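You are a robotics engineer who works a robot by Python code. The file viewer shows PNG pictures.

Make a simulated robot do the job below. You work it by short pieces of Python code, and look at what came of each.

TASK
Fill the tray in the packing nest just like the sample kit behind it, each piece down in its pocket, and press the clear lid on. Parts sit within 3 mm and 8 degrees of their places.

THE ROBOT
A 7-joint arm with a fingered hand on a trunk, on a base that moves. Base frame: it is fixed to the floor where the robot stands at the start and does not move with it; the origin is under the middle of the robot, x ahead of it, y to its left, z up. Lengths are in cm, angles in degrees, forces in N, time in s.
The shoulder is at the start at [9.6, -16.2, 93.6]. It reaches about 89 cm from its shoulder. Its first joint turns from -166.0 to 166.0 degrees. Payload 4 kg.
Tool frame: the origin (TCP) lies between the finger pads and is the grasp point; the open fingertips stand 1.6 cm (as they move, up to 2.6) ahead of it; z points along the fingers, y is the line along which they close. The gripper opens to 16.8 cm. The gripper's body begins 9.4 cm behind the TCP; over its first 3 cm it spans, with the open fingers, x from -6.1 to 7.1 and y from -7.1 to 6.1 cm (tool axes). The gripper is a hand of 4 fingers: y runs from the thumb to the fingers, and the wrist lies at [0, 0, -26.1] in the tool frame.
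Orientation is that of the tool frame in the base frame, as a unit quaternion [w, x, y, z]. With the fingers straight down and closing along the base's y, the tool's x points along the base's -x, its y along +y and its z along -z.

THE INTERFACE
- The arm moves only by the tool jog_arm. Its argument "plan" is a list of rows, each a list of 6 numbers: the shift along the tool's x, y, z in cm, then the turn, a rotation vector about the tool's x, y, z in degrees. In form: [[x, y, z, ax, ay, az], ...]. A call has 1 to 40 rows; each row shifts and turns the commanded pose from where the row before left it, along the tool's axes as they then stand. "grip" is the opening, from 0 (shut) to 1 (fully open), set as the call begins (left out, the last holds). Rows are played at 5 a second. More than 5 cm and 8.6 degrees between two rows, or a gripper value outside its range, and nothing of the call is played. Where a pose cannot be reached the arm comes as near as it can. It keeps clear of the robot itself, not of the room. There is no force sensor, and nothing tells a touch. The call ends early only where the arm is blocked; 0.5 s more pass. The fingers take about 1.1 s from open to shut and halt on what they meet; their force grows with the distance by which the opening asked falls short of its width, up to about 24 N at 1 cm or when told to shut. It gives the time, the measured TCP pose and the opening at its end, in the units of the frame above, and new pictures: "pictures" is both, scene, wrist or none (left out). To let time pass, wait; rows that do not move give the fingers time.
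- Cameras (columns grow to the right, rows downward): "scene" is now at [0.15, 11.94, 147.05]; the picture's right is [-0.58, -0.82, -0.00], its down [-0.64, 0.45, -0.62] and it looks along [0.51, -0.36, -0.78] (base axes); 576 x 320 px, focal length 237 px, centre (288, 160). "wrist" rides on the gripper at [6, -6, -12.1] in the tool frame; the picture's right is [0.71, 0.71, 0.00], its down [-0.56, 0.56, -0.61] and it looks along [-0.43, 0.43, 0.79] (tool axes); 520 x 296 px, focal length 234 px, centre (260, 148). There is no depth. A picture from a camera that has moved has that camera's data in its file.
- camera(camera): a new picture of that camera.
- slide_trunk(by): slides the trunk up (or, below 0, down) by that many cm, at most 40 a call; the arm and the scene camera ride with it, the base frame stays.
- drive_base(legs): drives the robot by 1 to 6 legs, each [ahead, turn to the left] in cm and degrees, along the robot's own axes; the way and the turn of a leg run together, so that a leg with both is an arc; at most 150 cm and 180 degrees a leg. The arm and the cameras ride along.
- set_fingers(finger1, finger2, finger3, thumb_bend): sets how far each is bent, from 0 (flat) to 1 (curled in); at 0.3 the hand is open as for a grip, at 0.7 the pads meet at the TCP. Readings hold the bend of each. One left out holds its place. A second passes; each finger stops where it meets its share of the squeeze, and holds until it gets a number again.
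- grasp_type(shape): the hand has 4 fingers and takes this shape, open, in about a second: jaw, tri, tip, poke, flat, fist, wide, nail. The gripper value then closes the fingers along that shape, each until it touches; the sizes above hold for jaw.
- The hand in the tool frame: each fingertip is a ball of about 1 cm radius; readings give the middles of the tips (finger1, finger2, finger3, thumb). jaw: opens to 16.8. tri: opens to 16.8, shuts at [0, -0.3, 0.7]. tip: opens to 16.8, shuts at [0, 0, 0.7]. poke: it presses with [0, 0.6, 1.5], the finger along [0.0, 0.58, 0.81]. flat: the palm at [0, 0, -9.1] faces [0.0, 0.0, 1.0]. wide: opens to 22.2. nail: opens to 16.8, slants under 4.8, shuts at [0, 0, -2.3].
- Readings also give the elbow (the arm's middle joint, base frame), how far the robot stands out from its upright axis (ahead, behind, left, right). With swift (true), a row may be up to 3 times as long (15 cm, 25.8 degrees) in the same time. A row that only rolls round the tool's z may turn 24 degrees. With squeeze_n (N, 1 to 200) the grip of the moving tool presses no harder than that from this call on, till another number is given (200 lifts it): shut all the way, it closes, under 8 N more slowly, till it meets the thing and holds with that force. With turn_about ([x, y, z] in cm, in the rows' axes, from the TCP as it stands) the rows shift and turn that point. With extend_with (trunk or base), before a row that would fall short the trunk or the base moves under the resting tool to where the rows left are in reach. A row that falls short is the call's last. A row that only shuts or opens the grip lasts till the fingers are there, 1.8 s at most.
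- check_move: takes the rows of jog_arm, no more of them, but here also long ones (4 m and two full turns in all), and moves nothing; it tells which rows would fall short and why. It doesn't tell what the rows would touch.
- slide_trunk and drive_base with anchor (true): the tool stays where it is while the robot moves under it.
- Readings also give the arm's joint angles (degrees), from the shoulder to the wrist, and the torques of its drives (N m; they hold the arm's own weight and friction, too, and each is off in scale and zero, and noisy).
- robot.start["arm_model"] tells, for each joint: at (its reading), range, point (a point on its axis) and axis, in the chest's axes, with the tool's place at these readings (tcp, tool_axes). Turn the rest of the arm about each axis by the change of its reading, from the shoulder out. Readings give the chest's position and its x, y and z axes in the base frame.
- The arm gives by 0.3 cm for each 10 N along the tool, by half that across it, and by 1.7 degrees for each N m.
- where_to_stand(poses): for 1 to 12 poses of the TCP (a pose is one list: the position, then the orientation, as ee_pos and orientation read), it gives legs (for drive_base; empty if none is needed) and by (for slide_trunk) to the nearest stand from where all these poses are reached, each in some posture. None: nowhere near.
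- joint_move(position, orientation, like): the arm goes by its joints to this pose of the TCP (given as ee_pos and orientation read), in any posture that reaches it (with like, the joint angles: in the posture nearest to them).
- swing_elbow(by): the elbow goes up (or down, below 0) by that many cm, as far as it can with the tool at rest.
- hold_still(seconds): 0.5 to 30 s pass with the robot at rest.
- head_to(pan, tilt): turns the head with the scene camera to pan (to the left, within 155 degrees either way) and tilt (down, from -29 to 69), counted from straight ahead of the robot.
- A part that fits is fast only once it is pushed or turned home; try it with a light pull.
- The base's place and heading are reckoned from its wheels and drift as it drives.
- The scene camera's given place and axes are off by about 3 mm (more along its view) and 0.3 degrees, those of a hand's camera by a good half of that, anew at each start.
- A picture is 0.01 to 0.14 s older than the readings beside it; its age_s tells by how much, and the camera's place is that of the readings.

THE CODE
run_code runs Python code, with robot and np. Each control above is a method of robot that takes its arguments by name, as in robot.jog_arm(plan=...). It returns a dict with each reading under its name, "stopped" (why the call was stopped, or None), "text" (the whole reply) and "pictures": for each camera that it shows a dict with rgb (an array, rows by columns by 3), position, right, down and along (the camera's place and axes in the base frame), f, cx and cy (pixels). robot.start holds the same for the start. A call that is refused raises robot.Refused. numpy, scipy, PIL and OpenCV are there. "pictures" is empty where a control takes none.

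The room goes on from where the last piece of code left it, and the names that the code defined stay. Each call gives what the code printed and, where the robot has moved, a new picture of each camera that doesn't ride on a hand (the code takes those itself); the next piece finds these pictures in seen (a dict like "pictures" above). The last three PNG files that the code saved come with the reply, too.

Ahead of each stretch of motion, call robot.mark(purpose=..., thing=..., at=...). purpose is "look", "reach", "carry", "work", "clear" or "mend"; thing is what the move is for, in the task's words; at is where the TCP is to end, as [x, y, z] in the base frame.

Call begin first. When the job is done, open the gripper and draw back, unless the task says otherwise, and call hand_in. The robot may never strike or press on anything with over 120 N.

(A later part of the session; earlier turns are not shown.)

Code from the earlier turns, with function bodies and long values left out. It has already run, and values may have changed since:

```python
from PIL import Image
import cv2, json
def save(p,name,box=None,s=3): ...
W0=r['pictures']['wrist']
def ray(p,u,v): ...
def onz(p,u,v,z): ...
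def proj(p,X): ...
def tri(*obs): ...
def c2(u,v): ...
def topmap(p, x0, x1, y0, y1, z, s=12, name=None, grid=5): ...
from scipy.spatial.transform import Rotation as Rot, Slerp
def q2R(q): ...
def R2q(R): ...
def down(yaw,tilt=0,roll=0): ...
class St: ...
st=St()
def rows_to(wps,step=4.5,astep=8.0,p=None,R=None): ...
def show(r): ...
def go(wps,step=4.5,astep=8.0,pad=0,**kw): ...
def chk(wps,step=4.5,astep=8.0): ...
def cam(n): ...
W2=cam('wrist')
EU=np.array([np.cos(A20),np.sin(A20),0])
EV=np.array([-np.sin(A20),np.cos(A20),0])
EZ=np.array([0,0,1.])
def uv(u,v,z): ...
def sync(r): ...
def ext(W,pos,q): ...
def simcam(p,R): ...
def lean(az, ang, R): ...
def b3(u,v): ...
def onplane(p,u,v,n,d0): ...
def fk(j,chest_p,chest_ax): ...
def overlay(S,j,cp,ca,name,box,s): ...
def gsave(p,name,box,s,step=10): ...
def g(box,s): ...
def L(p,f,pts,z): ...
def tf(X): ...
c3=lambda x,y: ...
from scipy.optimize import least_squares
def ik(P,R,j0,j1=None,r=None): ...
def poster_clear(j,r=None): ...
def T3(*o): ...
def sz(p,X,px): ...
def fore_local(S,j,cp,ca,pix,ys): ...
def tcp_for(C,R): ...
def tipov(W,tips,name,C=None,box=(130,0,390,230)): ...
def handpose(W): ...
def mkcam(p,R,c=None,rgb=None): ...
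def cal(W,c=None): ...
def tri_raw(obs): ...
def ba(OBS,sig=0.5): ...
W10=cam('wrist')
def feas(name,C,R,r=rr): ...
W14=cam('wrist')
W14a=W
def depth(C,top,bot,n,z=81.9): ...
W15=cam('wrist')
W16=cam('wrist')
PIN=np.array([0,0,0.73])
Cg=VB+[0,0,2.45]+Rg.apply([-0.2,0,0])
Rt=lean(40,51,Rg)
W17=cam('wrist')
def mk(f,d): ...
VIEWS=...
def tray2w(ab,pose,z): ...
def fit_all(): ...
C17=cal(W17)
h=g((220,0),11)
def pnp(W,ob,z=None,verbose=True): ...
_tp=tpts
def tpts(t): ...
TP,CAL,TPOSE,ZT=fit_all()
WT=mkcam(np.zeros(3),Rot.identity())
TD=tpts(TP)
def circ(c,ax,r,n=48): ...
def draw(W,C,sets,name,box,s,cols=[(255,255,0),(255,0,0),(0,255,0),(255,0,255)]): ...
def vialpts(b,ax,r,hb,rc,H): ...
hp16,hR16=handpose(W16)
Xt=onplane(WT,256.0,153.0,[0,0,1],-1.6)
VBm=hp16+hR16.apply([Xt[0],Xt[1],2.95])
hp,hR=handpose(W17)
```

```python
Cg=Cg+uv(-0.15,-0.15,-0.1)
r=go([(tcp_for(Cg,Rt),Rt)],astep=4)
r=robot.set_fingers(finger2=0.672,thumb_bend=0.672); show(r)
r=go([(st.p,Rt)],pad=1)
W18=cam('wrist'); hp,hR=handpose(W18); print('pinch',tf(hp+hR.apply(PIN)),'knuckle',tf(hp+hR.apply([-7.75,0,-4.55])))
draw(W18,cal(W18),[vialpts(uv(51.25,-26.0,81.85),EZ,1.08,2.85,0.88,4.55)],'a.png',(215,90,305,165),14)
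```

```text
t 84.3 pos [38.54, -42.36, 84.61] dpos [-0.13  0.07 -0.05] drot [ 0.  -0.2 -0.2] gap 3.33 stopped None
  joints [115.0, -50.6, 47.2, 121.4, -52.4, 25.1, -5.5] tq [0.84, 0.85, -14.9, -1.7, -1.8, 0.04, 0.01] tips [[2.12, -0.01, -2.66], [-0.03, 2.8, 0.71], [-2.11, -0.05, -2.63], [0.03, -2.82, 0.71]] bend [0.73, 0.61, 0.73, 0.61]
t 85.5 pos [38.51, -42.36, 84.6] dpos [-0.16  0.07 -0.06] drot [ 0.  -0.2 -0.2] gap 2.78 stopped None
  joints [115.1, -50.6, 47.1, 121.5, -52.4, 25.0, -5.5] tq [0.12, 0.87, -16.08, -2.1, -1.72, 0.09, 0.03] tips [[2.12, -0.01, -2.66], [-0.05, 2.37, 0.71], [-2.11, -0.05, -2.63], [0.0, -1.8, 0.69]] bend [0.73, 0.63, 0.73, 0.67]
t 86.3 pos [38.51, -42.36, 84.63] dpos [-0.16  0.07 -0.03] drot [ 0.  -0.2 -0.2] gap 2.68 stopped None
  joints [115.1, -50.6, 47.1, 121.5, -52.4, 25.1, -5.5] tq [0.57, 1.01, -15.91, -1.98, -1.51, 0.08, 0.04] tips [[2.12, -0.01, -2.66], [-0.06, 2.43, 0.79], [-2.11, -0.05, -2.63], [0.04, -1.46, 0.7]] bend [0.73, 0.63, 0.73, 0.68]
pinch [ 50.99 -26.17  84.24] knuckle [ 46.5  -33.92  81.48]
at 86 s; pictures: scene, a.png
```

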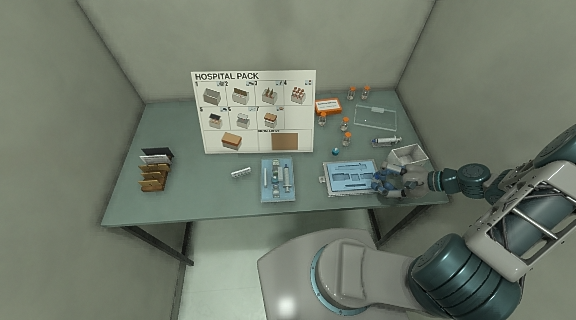

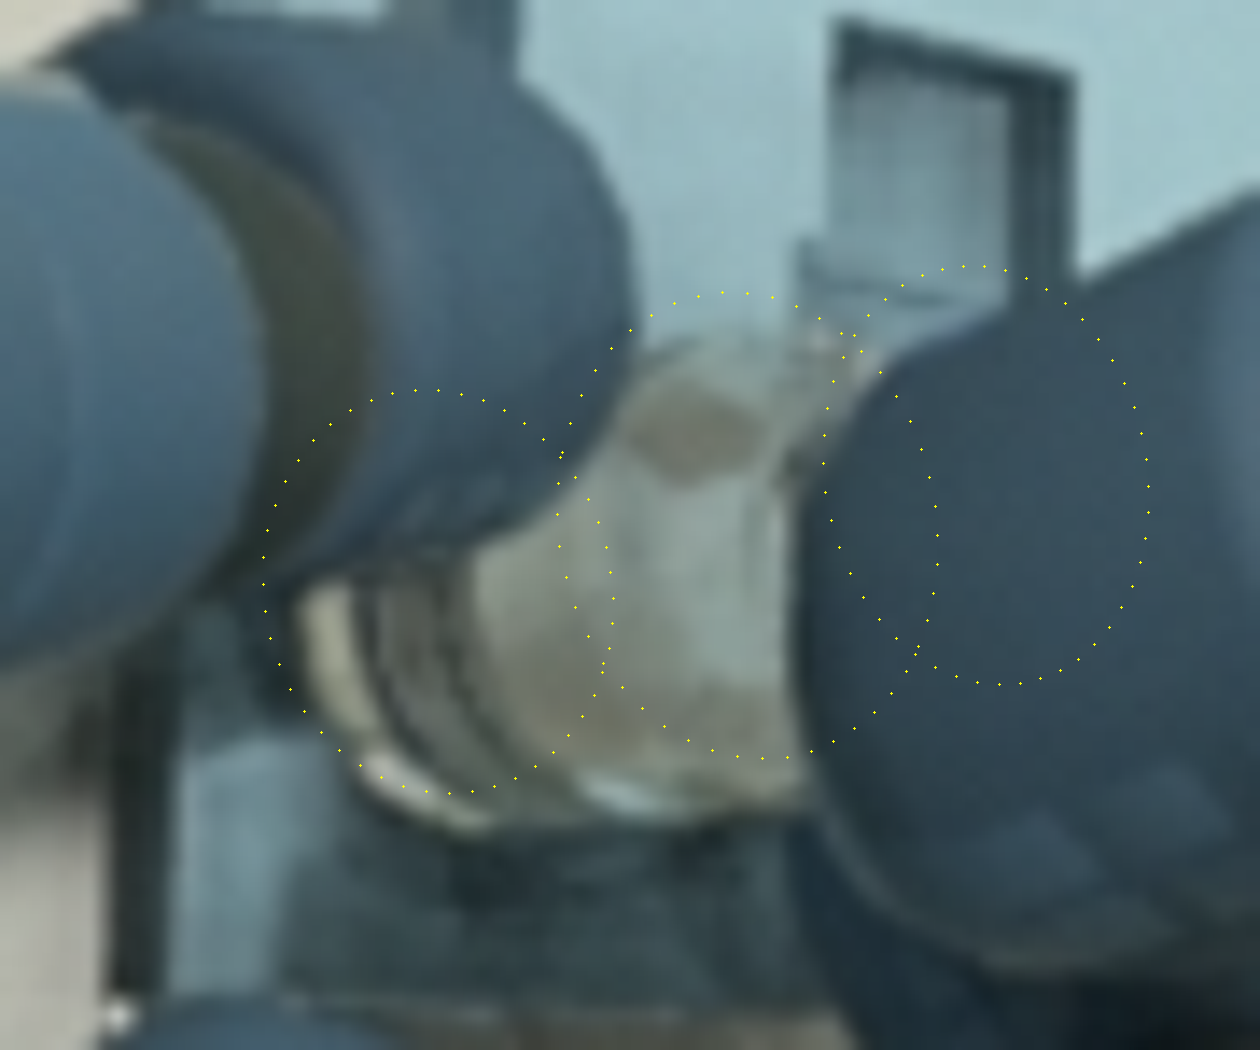

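```python
YT=-110+TPOSE[2]
Rb=lean(YT,33,down(YT))
Cb=tray2w([TP['am']-0.3,TP['b0']+2.45],TPOSE,84.2)[0]; print(tf(Cb))
Cm=(Cg+Cb)/2; Cm[2]=86.5
Rm=lean(55,8,down(-125))
T=[(tcp_for(Cg+[0,0,1.2],Rt),Rt,0.6),(tcp_for(Cm,Rm),Rm),(tcp_for(Cb+[0,0,1],lean(YT,27,down(YT))),lean(YT,27,down(YT))),(tcp_for(Cb,Rb),Rb)]
chk(T,astep=7)
robot.mark(purpose='carry',thing='blue vial',at=tcp_for(Cb-[0,0,1.3],Rb).round(1).tolist())
r=go(T[:1]); r=go(T[1:],astep=7)
W19=cam('wrist'); hp,hR=handpose(W19); print('pinch',tf(hp+hR.apply(PIN)),'knuckle',tf(hp+hR.apply([7.75,0,-4.55])))
save(W19,'a.png',None,3); gsave(W19,'b.png',(195,50,335,180),10)
```

```text
[ 54.53 -24.61  84.2 ]
16 every row is in reach
fingertips at the last pose, as now bent (base frame): [[43.9, -38.3, 85.9], [44.9, -42.5, 84.1], [42.7, -41.7, 88.1], [41.3, -41.2, 84.2]]
t 87.0 pos [38.4, -42.26, 85.76] dpos [-0.27  0.17 -0.1 ] drot [-0.  -0.2 -0.1] gap 2.67 stopped None
  joints [115.0, -50.4, 44.6, 122.4, -52.9, 26.1, -4.3] tq [-0.75, 0.57, -14.79, -1.72, -1.86, 0.14, 0.07] tips [[2.12, -0.01, -2.66], [-0.06, 2.43, 0.79], [-2.11, -0.05, -2.63], [0.04, -1.53, 0.58]] bend [0.73, 0.63, 0.73, 0.67]
t 90.3 pos [42.84, -41.4, 84.89] dpos [-0.11  0.    0.08] drot [ 0.2 -0.2  0.2] gap 2.67 stopped None
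  joints [70.0, -92.9, 25.4, 137.1, 32.3, 32.4, 19.5] tq [-0.33, 0.55, -11.83, -2.48, 1.03, 0.14, -0.07] tips [[2.12, -0.01, -2.66], [-0.06, 2.43, 0.79], [-2.11, -0.05, -2.63], [0.04, -1.53, 0.58]] bend [0.73, 0.63, 0.73, 0.67]
pinch [ 54.35 -24.63  84.21] knuckle [ 54.22 -15.26  84.47]
at 90 s; pictures: scene, a.png, b.png
```

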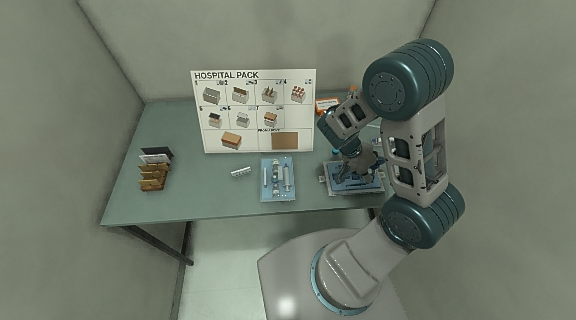

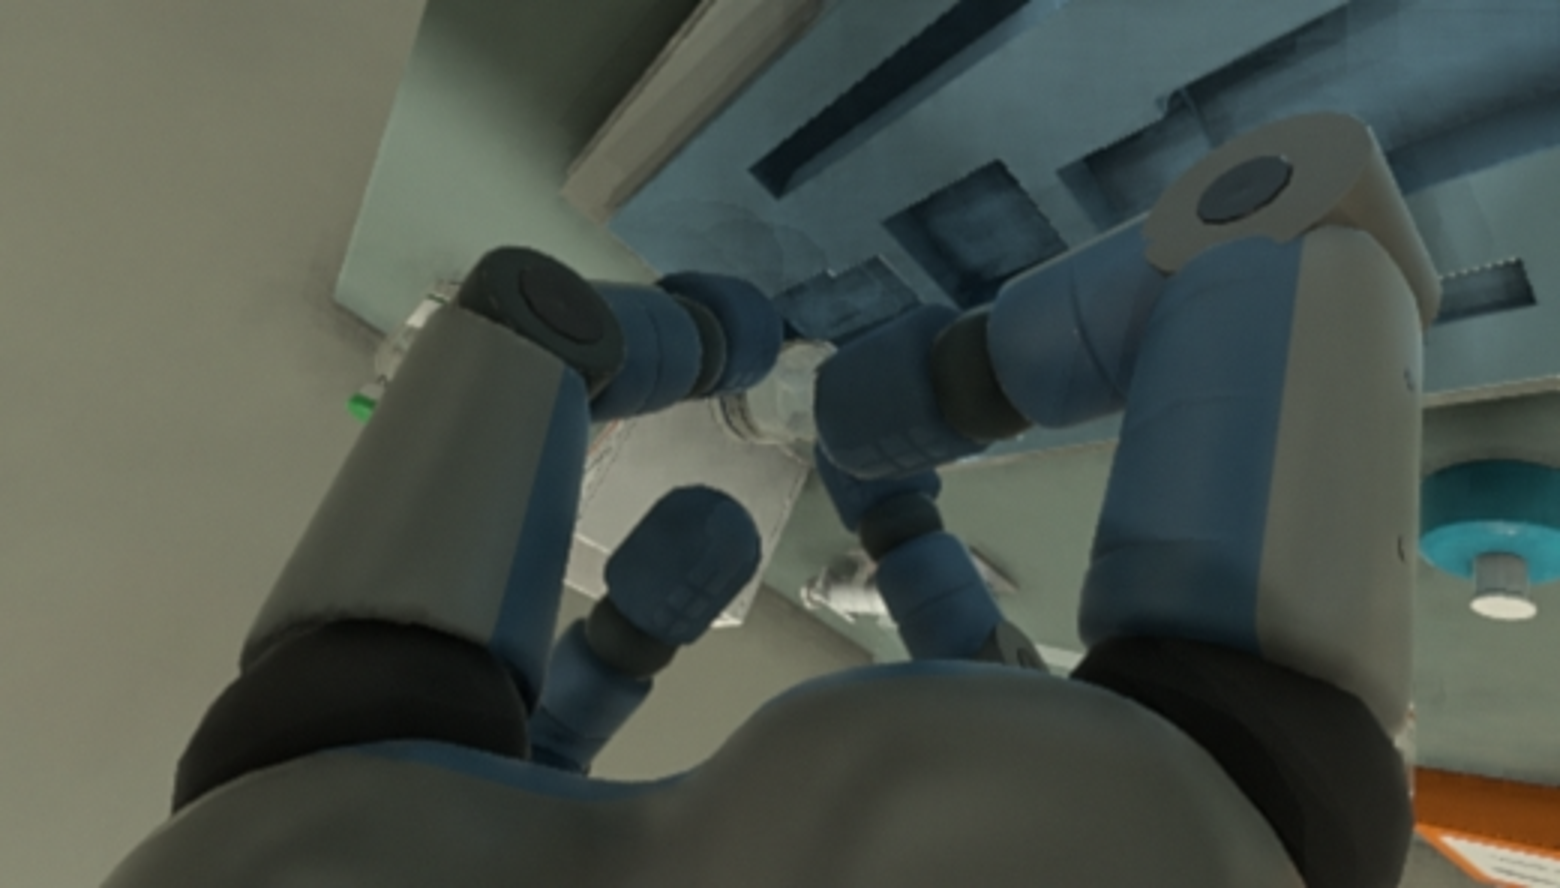

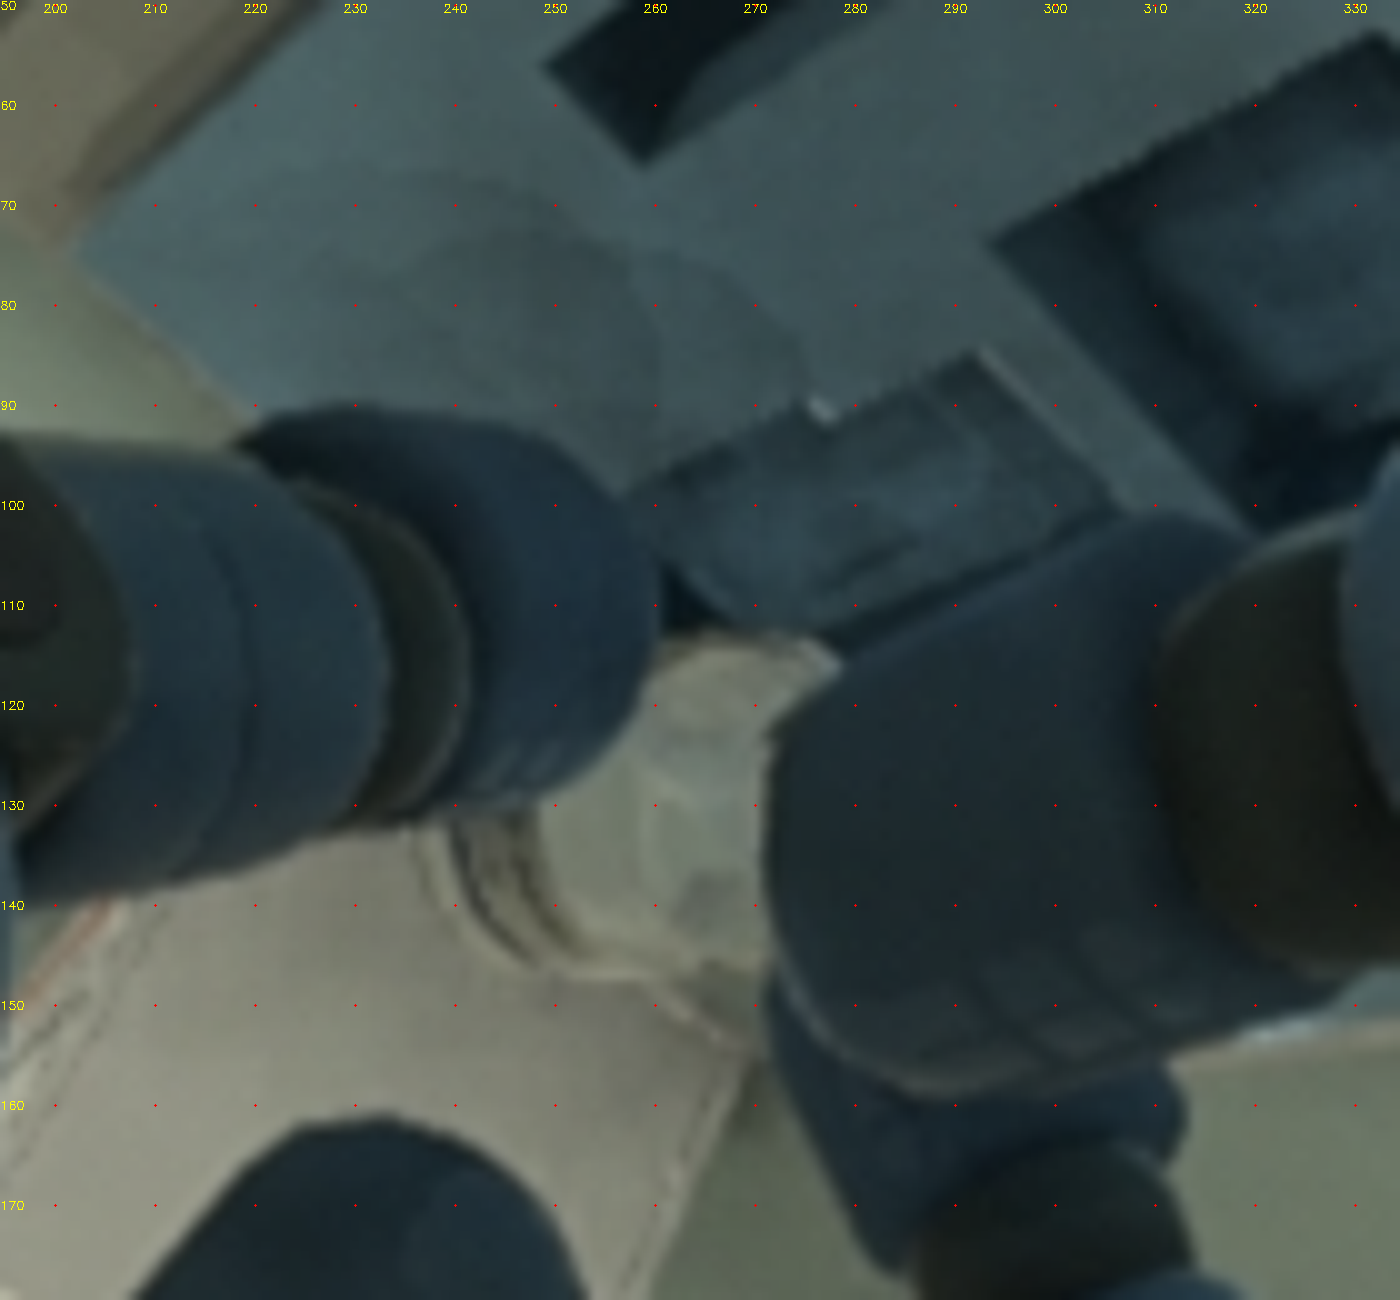

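```python
def sil_res(C,circles,pts):
    P=np.vstack([proj(C,circ(c_,ax,r_,72)) for c_,ax,r_ in circles]).astype(np.float32)
    H=cv2.convexHull(P*1.0).reshape(-1,2).astype(float); A=H;B=np.roll(H,-1,0); n=np.c_[(B-A)[:,1],-(B-A)[:,0]]; L_=np.linalg.norm(n,axis=1); k=L_>1e-3; n=n[k]/L_[k,None];A=A[k]
    n*=np.sign(((A-H.mean(0))*n).sum(1))[:,None]
    return np.array([(((np.array(p)-A)*n).sum(1)).max() for p in pts])
def body(b,ax,r,hb,f=0.17): return [(b,ax,r-f),(b+f*ax,ax,r),(b+hb*ax,ax,r)]
h=g((215,95),14); p17=[h(*q) for q in [(238,500),(250,580),(290,660),(380,722),(500,735),(650,745),(270,390),(330,318),(450,285),(600,252)]]
h=g((215,90),12); p16=[h(*q) for q in [(500,152),(420,165),(600,172),(360,215),(670,240),(700,300),(318,300),(305,400)]]
# standing fit for the radius
def f(x): return np.r_[sil_res(cal(W17),body(uv(x[0],x[1],ZT),EZ,x[2],2.85),p17),sil_res(cal(W16),body(uv(x[3],x[4],ZT),EZ,x[2],2.85),p16)]
s=least_squares(f,[51.25,-26,1.08,51.2,-25.9]); print(s.x.round(2),s.fun.round(1)); RBV=s.x[2]
h=g((215,90),14); p18=[h(*q) for q in [(297,600),(305,660),(335,735),(385,795),(470,830),(560,822),(680,815),(790,808),(650,352),(720,335)]]
h=g((195,50),10); p19=[h(*q) for q in [(410,835),(425,890),(470,950),(540,982),(620,980),(680,635),(740,632)]]
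def axv(t,y): return Rot.from_euler('y',-t,degrees=True).inv().apply([0,0,-1]) if 0 else np.array([np.sin(np.radians(t))*np.cos(np.radians(y)),np.sin(np.radians(y)),-np.cos(np.radians(t))*np.cos(np.radians(y))])
def fit_held(pts,r,hb,y0,h0,t0,off0,sgn=1):
    def geo(x):
        ax=axv(x[3]*sgn,x[4]); up=np.array([-np.cos(np.radians(x[3]))*sgn,0,-np.sin(np.radians(x[3]))]) # toward the hand
        c_=PIN+[0,x[0],0]-x[2]*up; return c_-x[1]*ax,ax
    def f(x):
        b_,ax=geo(x); return np.r_[sil_res(WT,body(b_,ax,r,hb),pts)/0.4,(x-[y0,h0,off0,t0,0])/[0.07,0.07,0.15,3,4]]
    s=least_squares(f,[y0,h0,off0,t0,0]); print(s.x.round(2),(s.fun[:-5]*.4).round(1),np.sqrt(np.diag(np.linalg.inv(s.jac.T@s.jac))).round(2)); return geo(s.x)
b18,ax18=fit_held(p18,RBV,2.85,0.48,2.39,51,0.2)
b19,ax19=fit_held(p19,RBV,2.85,0.45,2.39,51,0.2)
h=g((195,50),10)
ob19={**mk(h,dict(lfRN=(541,66),lfRF=(646,168),adRN=(988,243),adLN=(1374,28),bnN=(975,349),bsN=(806,400))),'gnN':c3(1057,172),'tipF':c3(1537,303),'tipN':c3(1522,257)}
x19=pnp(W19,ob19)
def w2t(X,pose):
    X=np.atleast_2d(X); u=X@EU-pose[0]; v=X@EV-pose[1]; c_,s_=np.cos(np.radians(pose[2])),np.sin(np.radians(pose[2])); return np.c_[c_*u+s_*v,-s_*u+c_*v,X[:,2]-ZT-(pose[3] if len(pose)>3 else 0)].round(2)
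hp,hR=handpose(W19)
for b_,ax in ((b18,ax18),(b19,ax19)): print(w2t(hp+hR.apply([b_,b_+4.55*ax,PIN]),x19))
draw(W19,WT,[vialpts(b19+.17*ax19,ax19,RBV,2.7,0.88,4.38)],'a.png',(215,90,305,165),14)
```

```text
[ 51.25 -26.01   1.08  51.19 -25.91] [-0.7 -0.7 -0.1  0.7  1.   1.  -0.6  0.4  0.7  1.1 -0.3  0.3 -0.   0.1
 -0.   1.1  0.9  1. ]
[ 0.48  2.39  0.2  51.    0.  ] [ 1.9  1.4  0.9  0.6 -0.2 -0.8 -0.7 -0.6  2.   1.8] [0.07 0.07 0.15 3.   4.  ]
[ 0.45  2.39  0.2  50.98  0.  ] [ 1.7  0.9 -0.3 -1.1 -1.1  2.7  1.6] [0.07 0.07 0.15 3.   4.  ]
pose [ 55.26 -19.73   0.62  -0.18] {'gnN': [-1.2, -0.5]}
[[-0.47 -7.24  2.07]
 [-0.49 -2.72  2.58]
 [-0.96 -4.89  2.53]]
[[-0.5  -7.24  2.07]
 [-0.52 -2.72  2.57]
 [-0.96 -4.89  2.53]]
at 90 s; pictures: a.png
```

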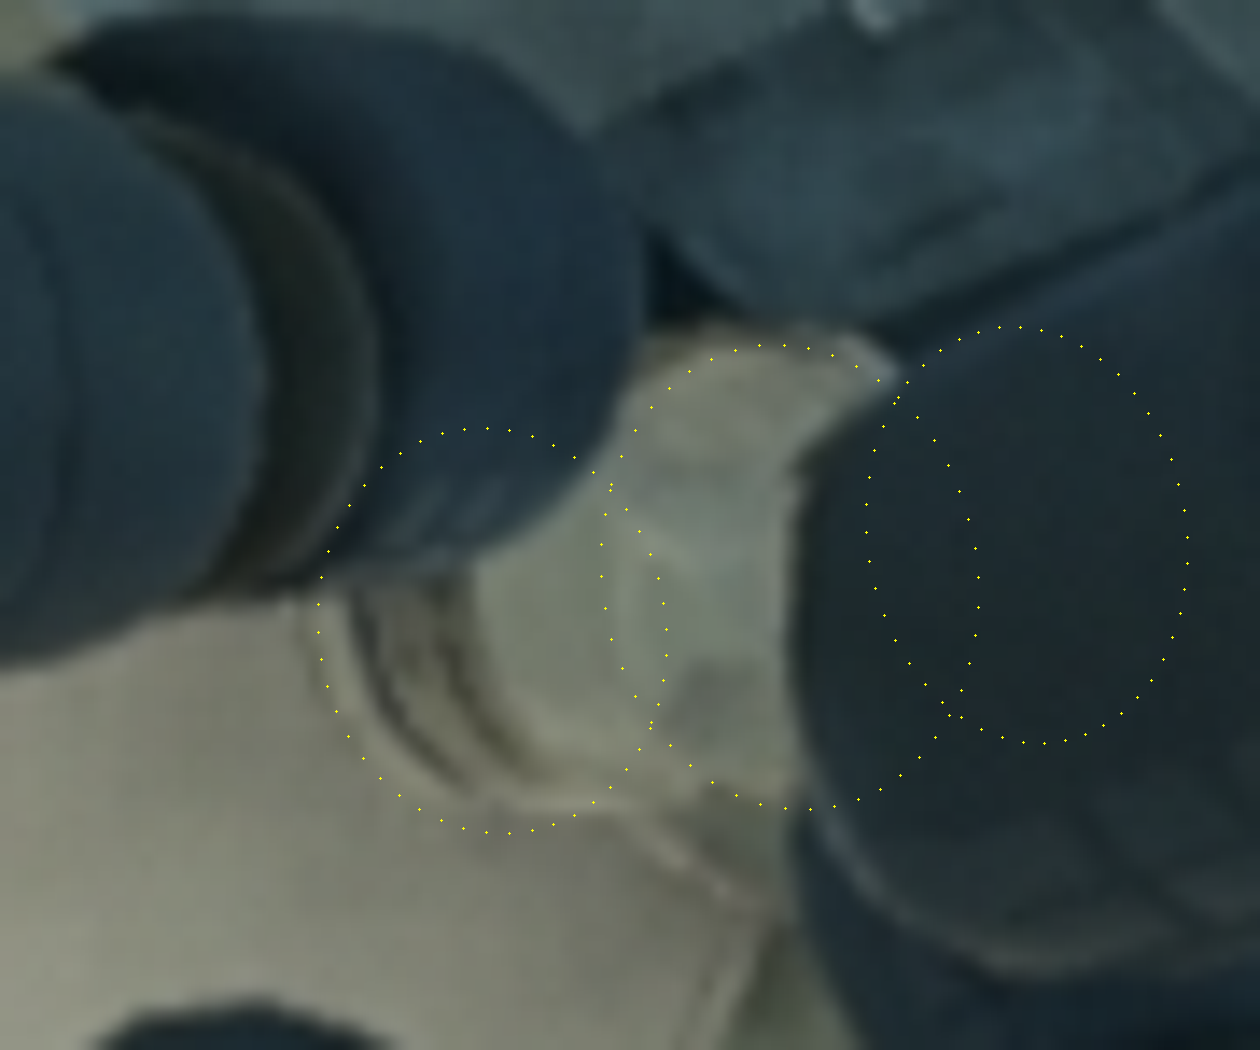

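```python
from scipy.spatial import ConvexHull
def sil_res(C,circles,pts):
    P=np.vstack([proj(C,circ(c_,ax,r_,72)) for c_,ax,r_ in circles]); E=ConvexHull(P).equations
    return (np.array(pts)@E[:,:2].T+E[:,2]).max(1)
def f(x): return np.r_[sil_res(cal(W17),body(uv(x[0],x[1],ZT),EZ,x[2],2.85),p17),sil_res(cal(W16),body(uv(x[3],x[4],ZT),EZ,x[2],2.85),p16)]
s=least_squares(f,[51.25,-26,1.08,51.2,-25.9]); print(s.x.round(2),s.fun.round(1)); RBV=s.x[2]
b18,ax18=fit_held(p18,RBV,2.85,0.48,2.39,51,0.2)
b19,ax19=fit_held(p19,RBV,2.85,0.45,2.39,51,0.2)
for b_,ax in ((b18,ax18),(b19,ax19)): print(w2t(hp+hR.apply([b_,b_+4.55*ax,PIN]),x19))
draw(W19,WT,[vialpts(b19+.17*ax19,ax19,RBV,2.7,0.88,4.38)],'a.png',(215,90,305,165),14)
save(seen['scene'],'b.png',(300,130,400,210),12)
```

```text
[ 51.39 -25.99   1.17  51.21 -26.01] [-0.  -0.1  0.2  0.1  0.  -0.  -0.2  0.2 -0.1  0.2 -0.   0.4  0.1 -0.2
 -0.4  0.2 -0.1 -0. ]
[ 0.5   2.43  0.33 52.83  4.17] [ 0.  -0.   0.   0.2  0.1 -0.3 -0.4 -0.5 -0.5 -0.4] [0.04 0.07 0.04 1.51 1.88]
[ 0.43  2.39  0.27 49.68  4.03] [ 0.1 -0.  -0.1  0.2 -0.2  0.4 -0.4] [0.05 0.07 0.05 1.68 1.92]
[[-0.63 -7.28  2.01]
 [-0.31 -2.75  2.37]
 [-0.96 -4.89  2.53]]
[[-0.69 -7.22  1.94]
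 [-0.39 -2.72  2.55]
 [-0.96 -4.89  2.53]]
at 90 s; pictures: a.png, b.png
```

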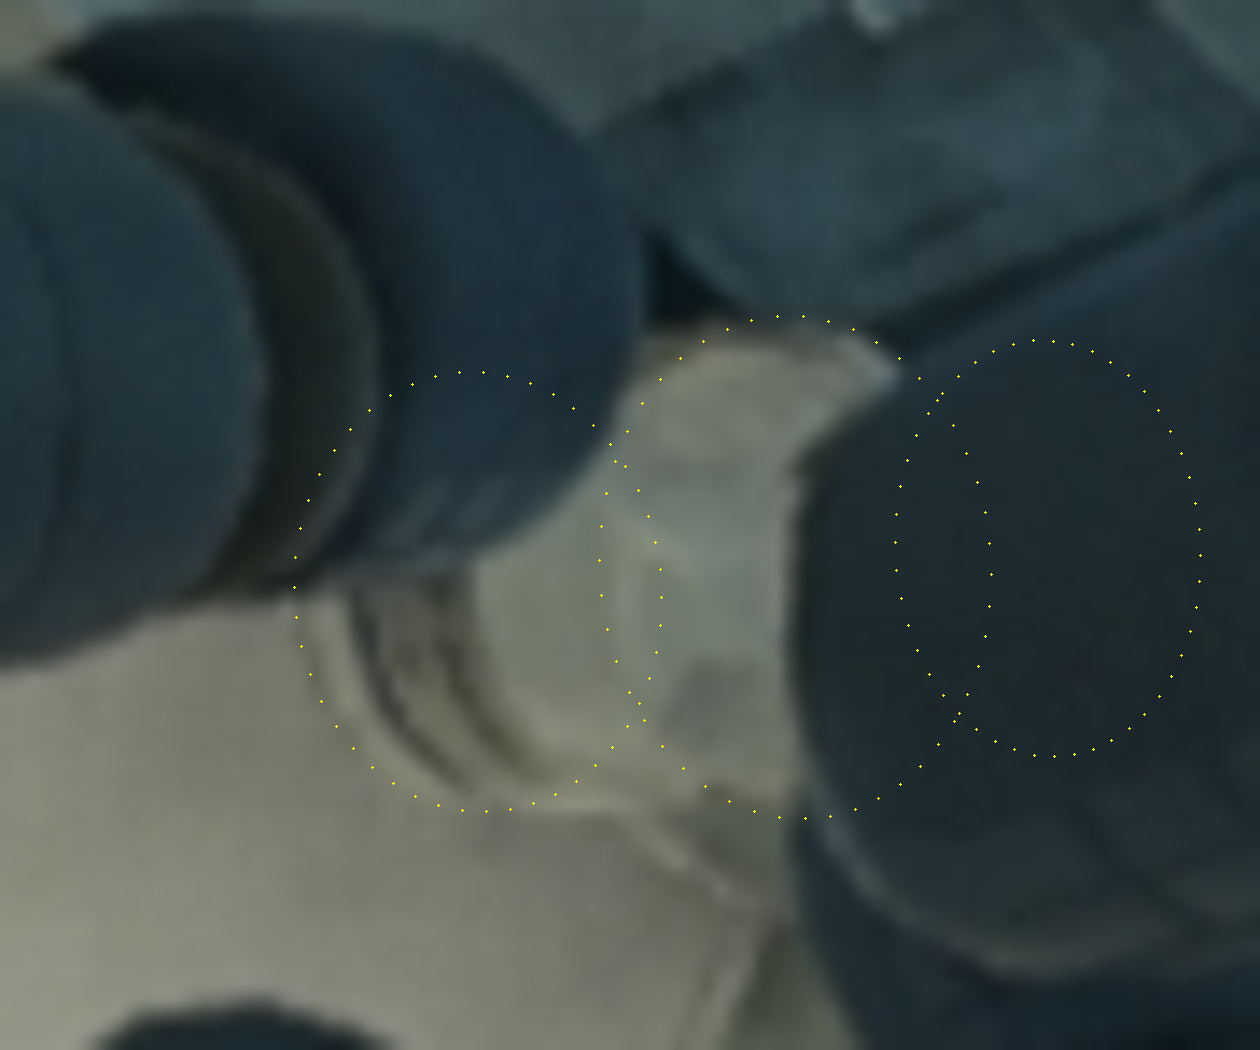

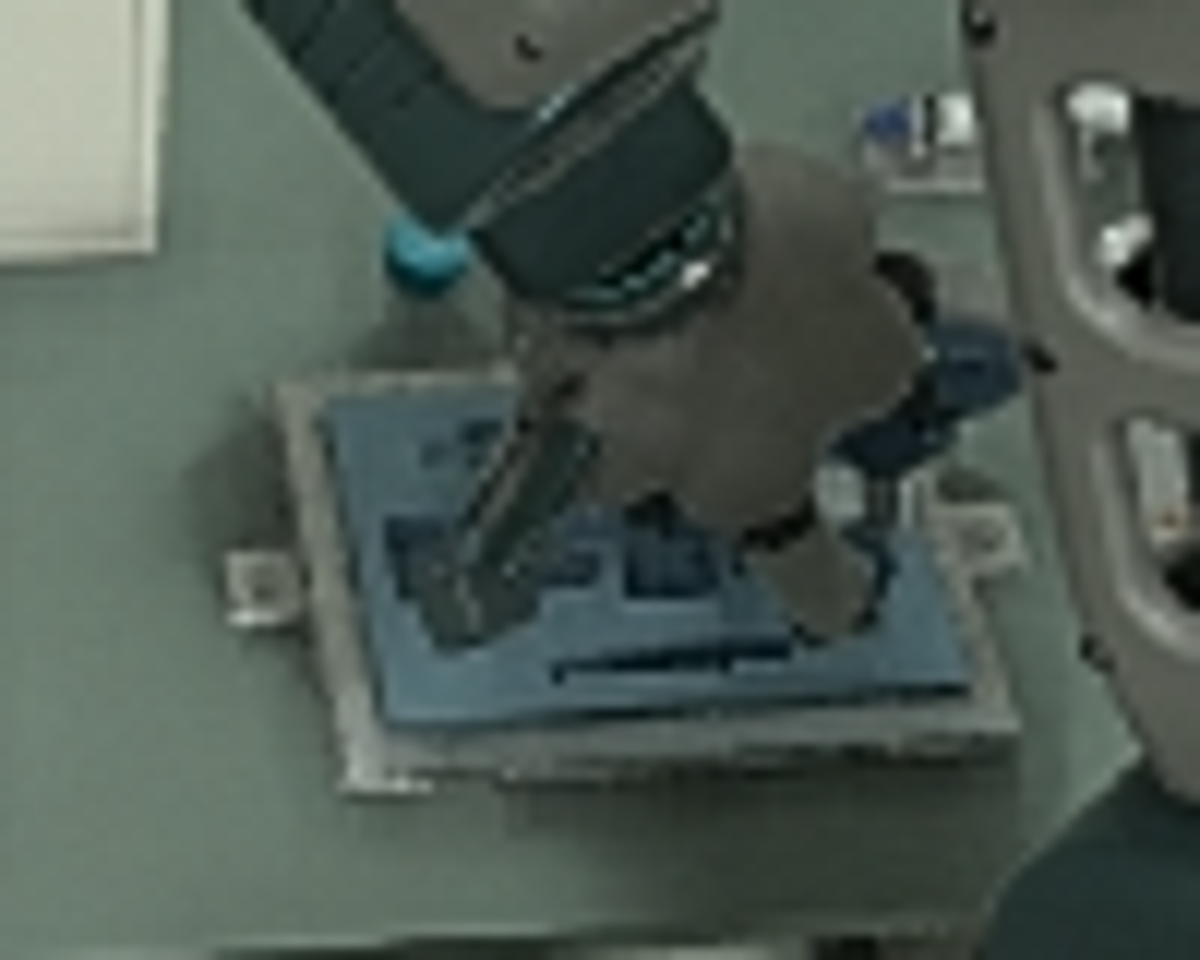

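```python
def adj(p,R,about_tool,dyaw=0,shift=(0,0,0)):
    c_=p+R.apply(about_tool); R2=Rot.from_euler('z',dyaw,degrees=True)*R
    return c_+uv(*shift)-R2.apply(about_tool),R2
mid=b19+2.3*ax19
p1,R1=adj(st.p,st.R,mid,3.6,(-0.08,0.0,-0.6))
p2=p1+uv(0,0,-0.72); p3=p2+uv(0,-0.17,-0.03)
r=go([(p1,R1,0.6),(p2,R1,0.3),(p3,R1,0.1)])
W20=cam('wrist'); hp,hR=handpose(W20); print(w2t(hp+hR.apply([b19,b19+4.55*ax19,PIN]),TPOSE))
draw(W20,WT,[vialpts(b19+.17*ax19,ax19,RBV,2.7,0.88,4.38)],'a.png',(195,50,335,180),10)
```

```text
t 92.1 pos [42.66, -41.41, 83.71] dpos [-0.12  0.14  0.25] drot [ 0.2 -0.5  0.1] gap 2.82 stopped None
  joints [70.2, -94.0, 27.5, 138.6, 31.9, 27.7, 19.4] tq [0.4, 0.28, -10.51, -0.77, 0.11, 0.45, -0.07] tips [[2.12, -0.01, -2.66], [-0.03, 2.35, 0.8], [-2.11, -0.05, -2.63], [-0.04, -1.78, 0.72]] bend [0.73, 0.63, 0.73, 0.67]
[[-0.57 -7.48  0.59]
 [-0.54 -2.97  1.19]
 [-0.98 -5.17  1.17]]
at 92 s; pictures: scene, a.png
```

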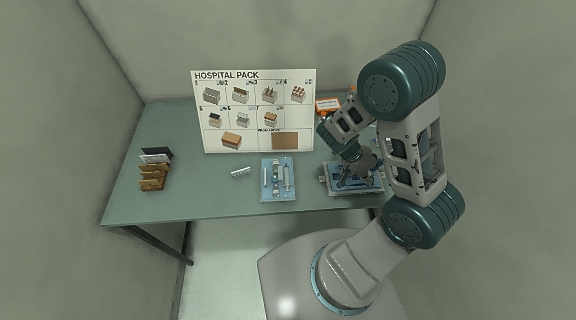

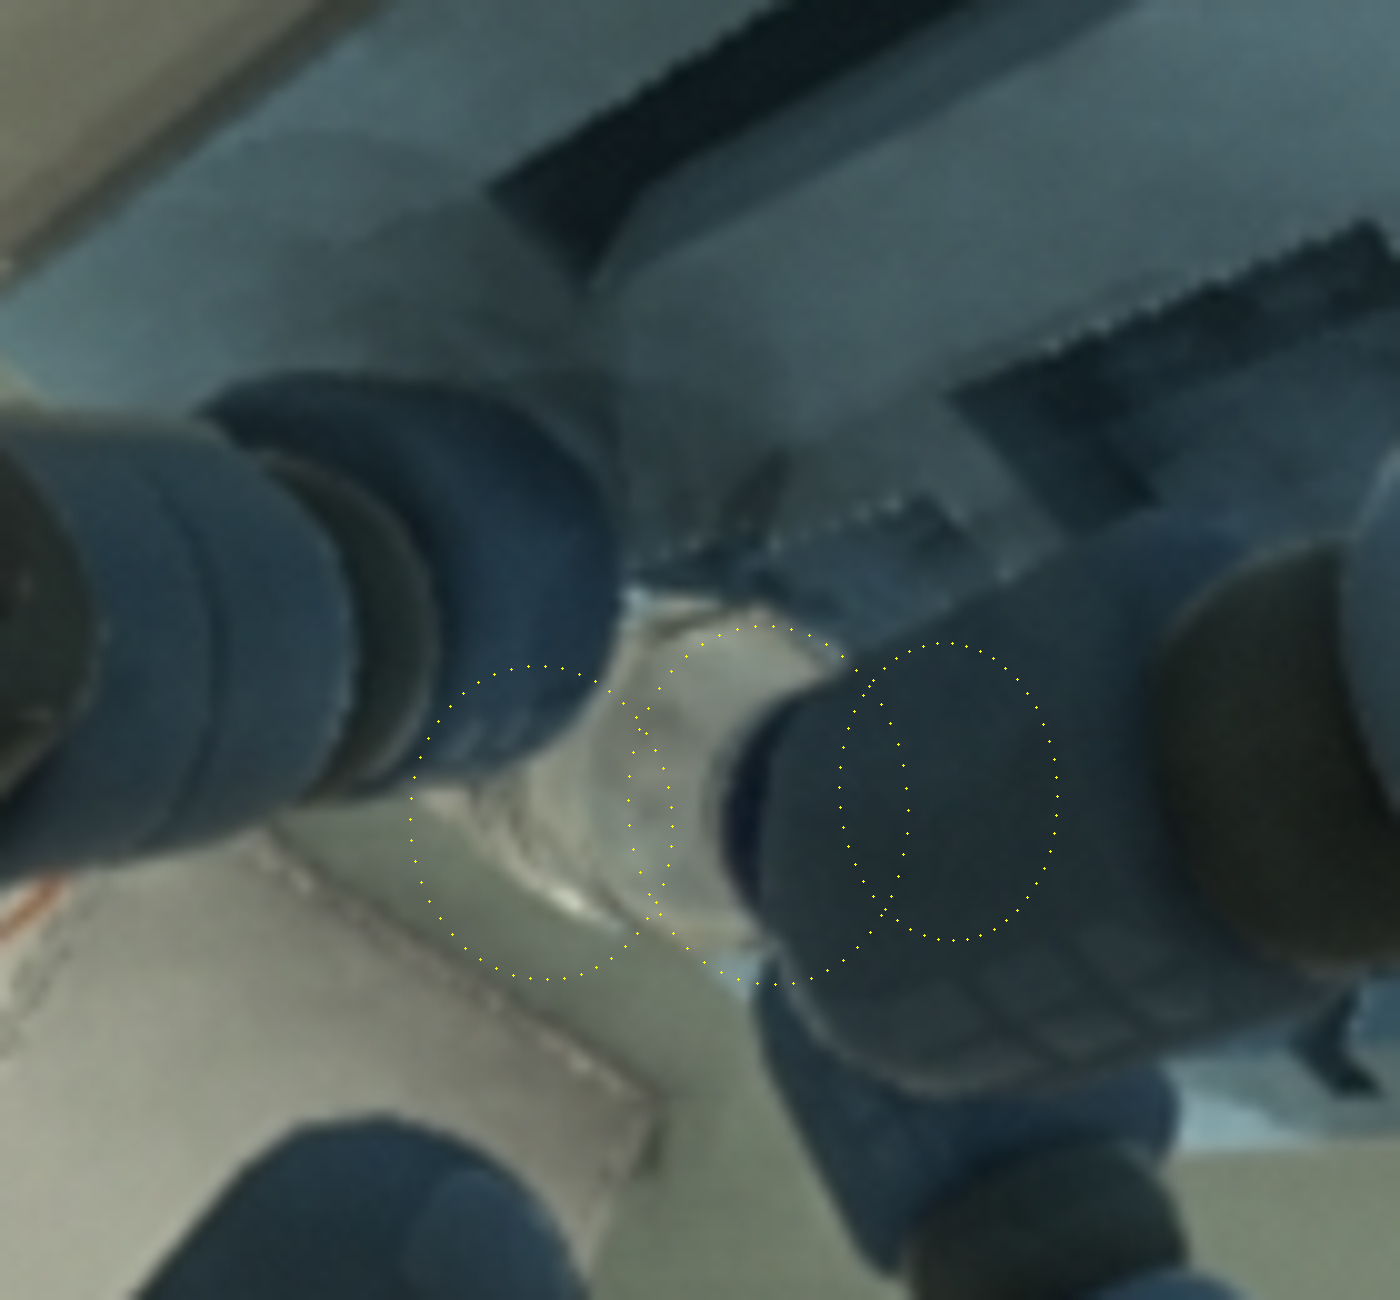

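```python
h=g((195,50),10)
ob20=mk(h,dict(lfRN=(484,190),lfRF=(586,297),adRN=(944,400),adLN=(1372,217),bnN=(925,492),flRF=(1350,1095)))
x20=pnp(W20,ob20)
p20=[h(*q) for q in [(640,592),(700,597),(770,607),(680,942),(750,950),(570,905),(620,928)]]
capedge=[h(*q) for q in [(722,830),(735,760),(770,712),(735,895),(760,925)]]
def f(x):
    ax=axv(x[3],x[4]); up=np.array([-np.cos(np.radians(x[3])),0,-np.sin(np.radians(x[3]))]); b_=PIN+[0,x[0],0]-x[2]*up-x[1]*ax
    f.g=(b_,ax)
    return np.r_[sil_res(WT,body(b_,ax,RBV,2.85),p20[:5])/0.6,sil_res(WT,[(b_+4.55*ax,ax,.9),(b_+4.3*ax,ax,.9)],capedge)/0.5,(x-[0.29,2.39,0.27,40,4])/[0.07,0.15,0.15,20,6]]
s=least_squares(f,[0.29,2.39,0.27,35,4]); print(s.x.round(2),s.fun.round(1)); f(s.x); b20,ax20=f.g
hp,hR=handpose(W20); print(w2t(hp+hR.apply([b20,b20+4.55*ax20,PIN,[7.75,0,-4.55]]),x20))
draw(W20,WT,[vialpts(b20+.17*ax20,ax20,RBV,2.7,0.88,4.38),hR.inv().apply(tray2w(np.array(list(TD.values())),x20,ZT+x20[3])-hp)],'a.png',(195,50,335,180),10)
```

```text
pose [ 55.26 -19.84   0.72  -0.13] {'adRN': [-0.3, -0.9], 'bnN': [0.8, 0.4], 'flRF': [-0.9, 0.4]}
[ 0.26  2.6   0.41 34.7   1.51] [-0.7 -0.3 -0.4 -1.2 -1.3  0.1  0.2 -0.7  0.6 -0.2 -0.4  1.4  0.9 -0.3
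 -0.4]
[[-0.53 -7.22 -0.07]
 [-0.68 -3.02  1.68]
 [-0.87 -4.99  1.3 ]
 [-1.43  4.36  1.55]]
at 92 s; pictures: a.png
```

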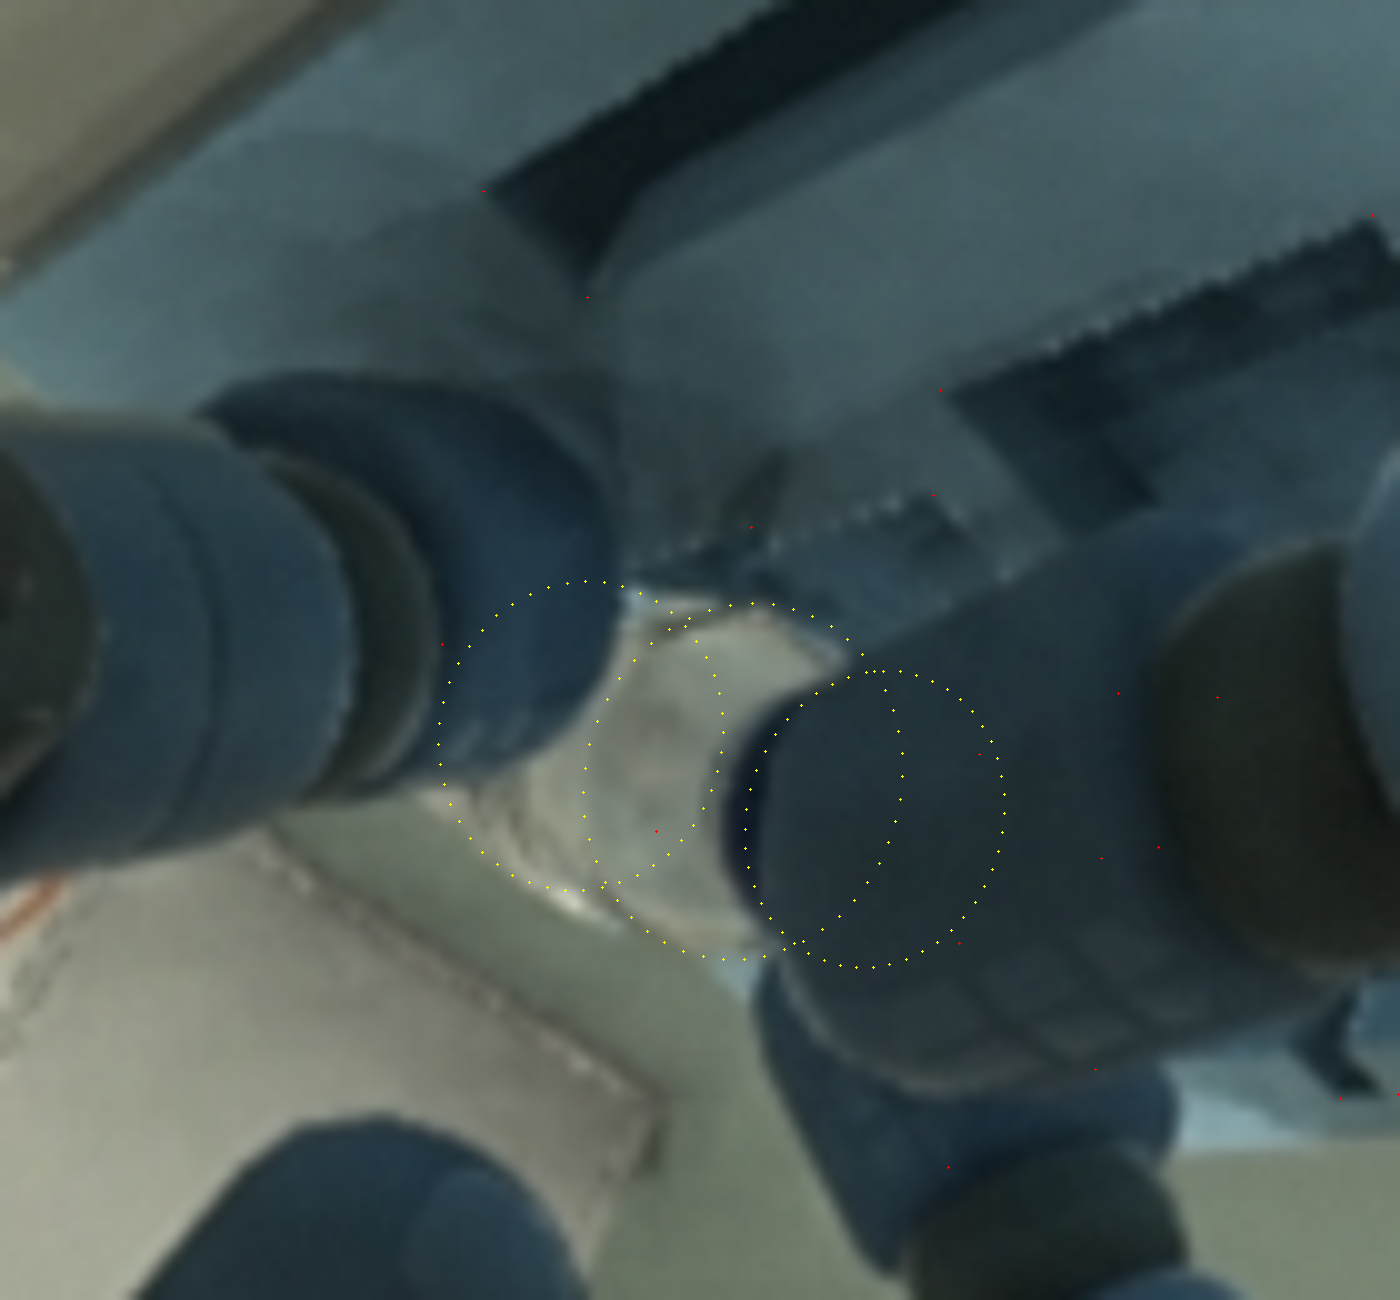

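```python
robot.mark(purpose='mend',thing='blue vial',at=(st.p+uv(-0.05,0.22,0)).round(1).tolist())
r=go([(st.p+uv(-0.05,0.22,0.0),R1,0.12)])
W21=cam('wrist'); hp,hR=handpose(W21); print(w2t(hp+hR.apply([PIN,[7.75,0,-4.55]]),TPOSE))
draw(W21,WT,[vialpts(b20+.17*ax20,ax20,RBV,2.7,0.88,4.38)],'a.png',(195,50,335,180),10)
```

```text
t 93.0 pos [42.61, -41.38, 83.71] dpos [-0.2  -0.05  0.25] drot [ 0.2 -0.6 -0. ] gap 2.78 stopped None
  joints [70.2, -94.1, 27.5, 138.7, 31.9, 27.8, 19.8] tq [-0.18, 0.07, -9.68, -1.36, -0.2, 0.38, -0.17] tips [[2.12, -0.01, -2.66], [-0.03, 2.35, 0.8], [-2.11, -0.05, -2.63], [-0.04, -1.78, 0.72]] bend [0.73, 0.63, 0.73, 0.66]
[[-1.07 -5.04  1.21]
 [-1.64  4.31  1.44]]
at 93 s; pictures: scene, a.png
```

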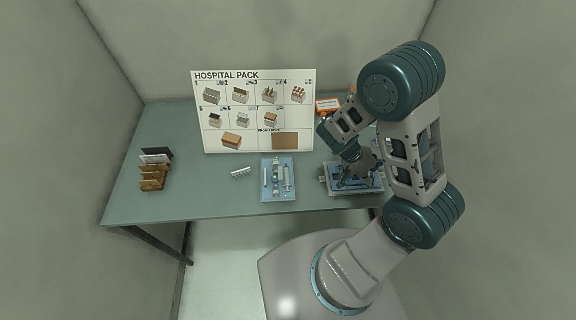

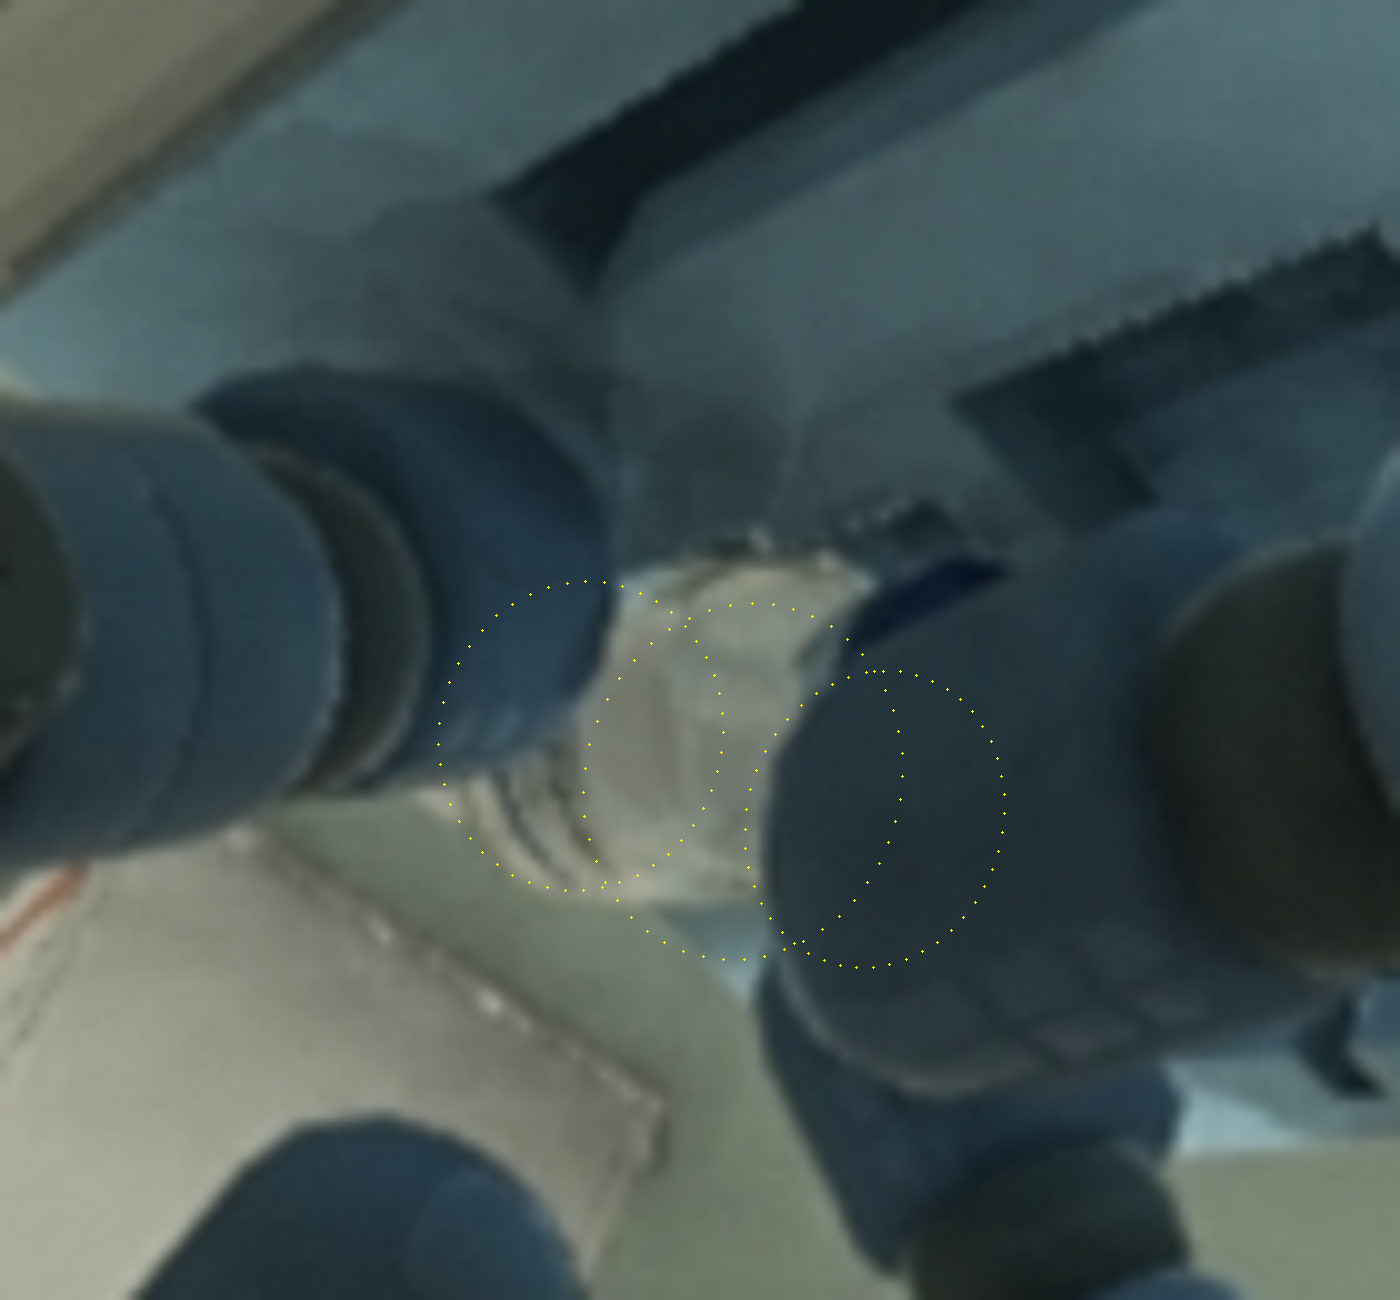

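```python
robot.mark(purpose='clear',thing='blue vial',at=(st.p+[0,0,5]).round(1).tolist())
r=go([(st.p+uv(-0.1,0,0.35),R1,0.4)])
r=robot.set_fingers(finger2=0.575,thumb_bend=0.575); show(r)
Rq=lean(YT,12,down(YT+8))
r=go([(st.p+uv(0,0,1.5),R1,1.5),(uv(53.5,-27,89.5),Rq,2.5)])
W22=cam('wrist'); hp,hR=handpose(W22); gsave(W22,'a.png',(190,0,390,130),7)
draw(W22,cal(W22),[vialpts(tray2w([TP['am'],TP['b0']+0.12+.17],TPOSE,ZT+0.28)[0],EV,1.12,2.7,0.88,4.38),tray2w(np.array(list(TD.values())),TPOSE,ZT)],'b.png',(220,10,340,110),11)
```

```text
t 93.8 pos [42.55, -41.26, 83.69] dpos [-0.17  0.04 -0.12] drot [ 0.2 -0.2  0. ] gap 2.74 stopped None
  joints [70.1, -94.0, 27.1, 138.8, 31.8, 28.3, 19.4] tq [0.04, 0.91, -11.96, -2.13, 0.99, 0.33, -0.06] tips [[2.12, -0.01, -2.66], [-0.03, 2.35, 0.8], [-2.11, -0.05, -2.63], [0.01, -1.56, 0.74]] bend [0.73, 0.63, 0.73, 0.67]
t 95.1 pos [42.54, -41.26, 83.69] dpos [-0.18  0.04 -0.12] drot [ 0.3 -0.2 -0.1] gap 3.28 stopped None
  joints [70.1, -94.0, 27.1, 138.8, 31.7, 28.3, 19.3] tq [-0.19, 0.17, -12.03, -2.06, 1.07, 0.23, -0.02] tips [[2.12, -0.01, -2.66], [0.04, 2.8, 0.78], [-2.11, -0.05, -2.63], [-0.03, -2.79, 0.61]] bend [0.73, 0.61, 0.73, 0.6]
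t 96.4 pos [40.71, -43.58, 89.64] dpos [-0.33  0.09  0.14] drot [ 0.  -0.2  0.3] gap 3.83 stopped None
  joints [87.9, -84.4, 8.1, 133.7, 15.1, 38.5, -10.3] tq [0.17, 0.17, -10.82, -4.65, 0.48, 0.11, 0.03] tips [[2.12, -0.01, -2.66], [0.05, 3.62, 0.7], [-2.11, -0.05, -2.63], [0.03, -3.72, 0.7]] bend [0.73, 0.58, 0.73, 0.57]
at 96 s; pictures: scene, a.png, b.png
```

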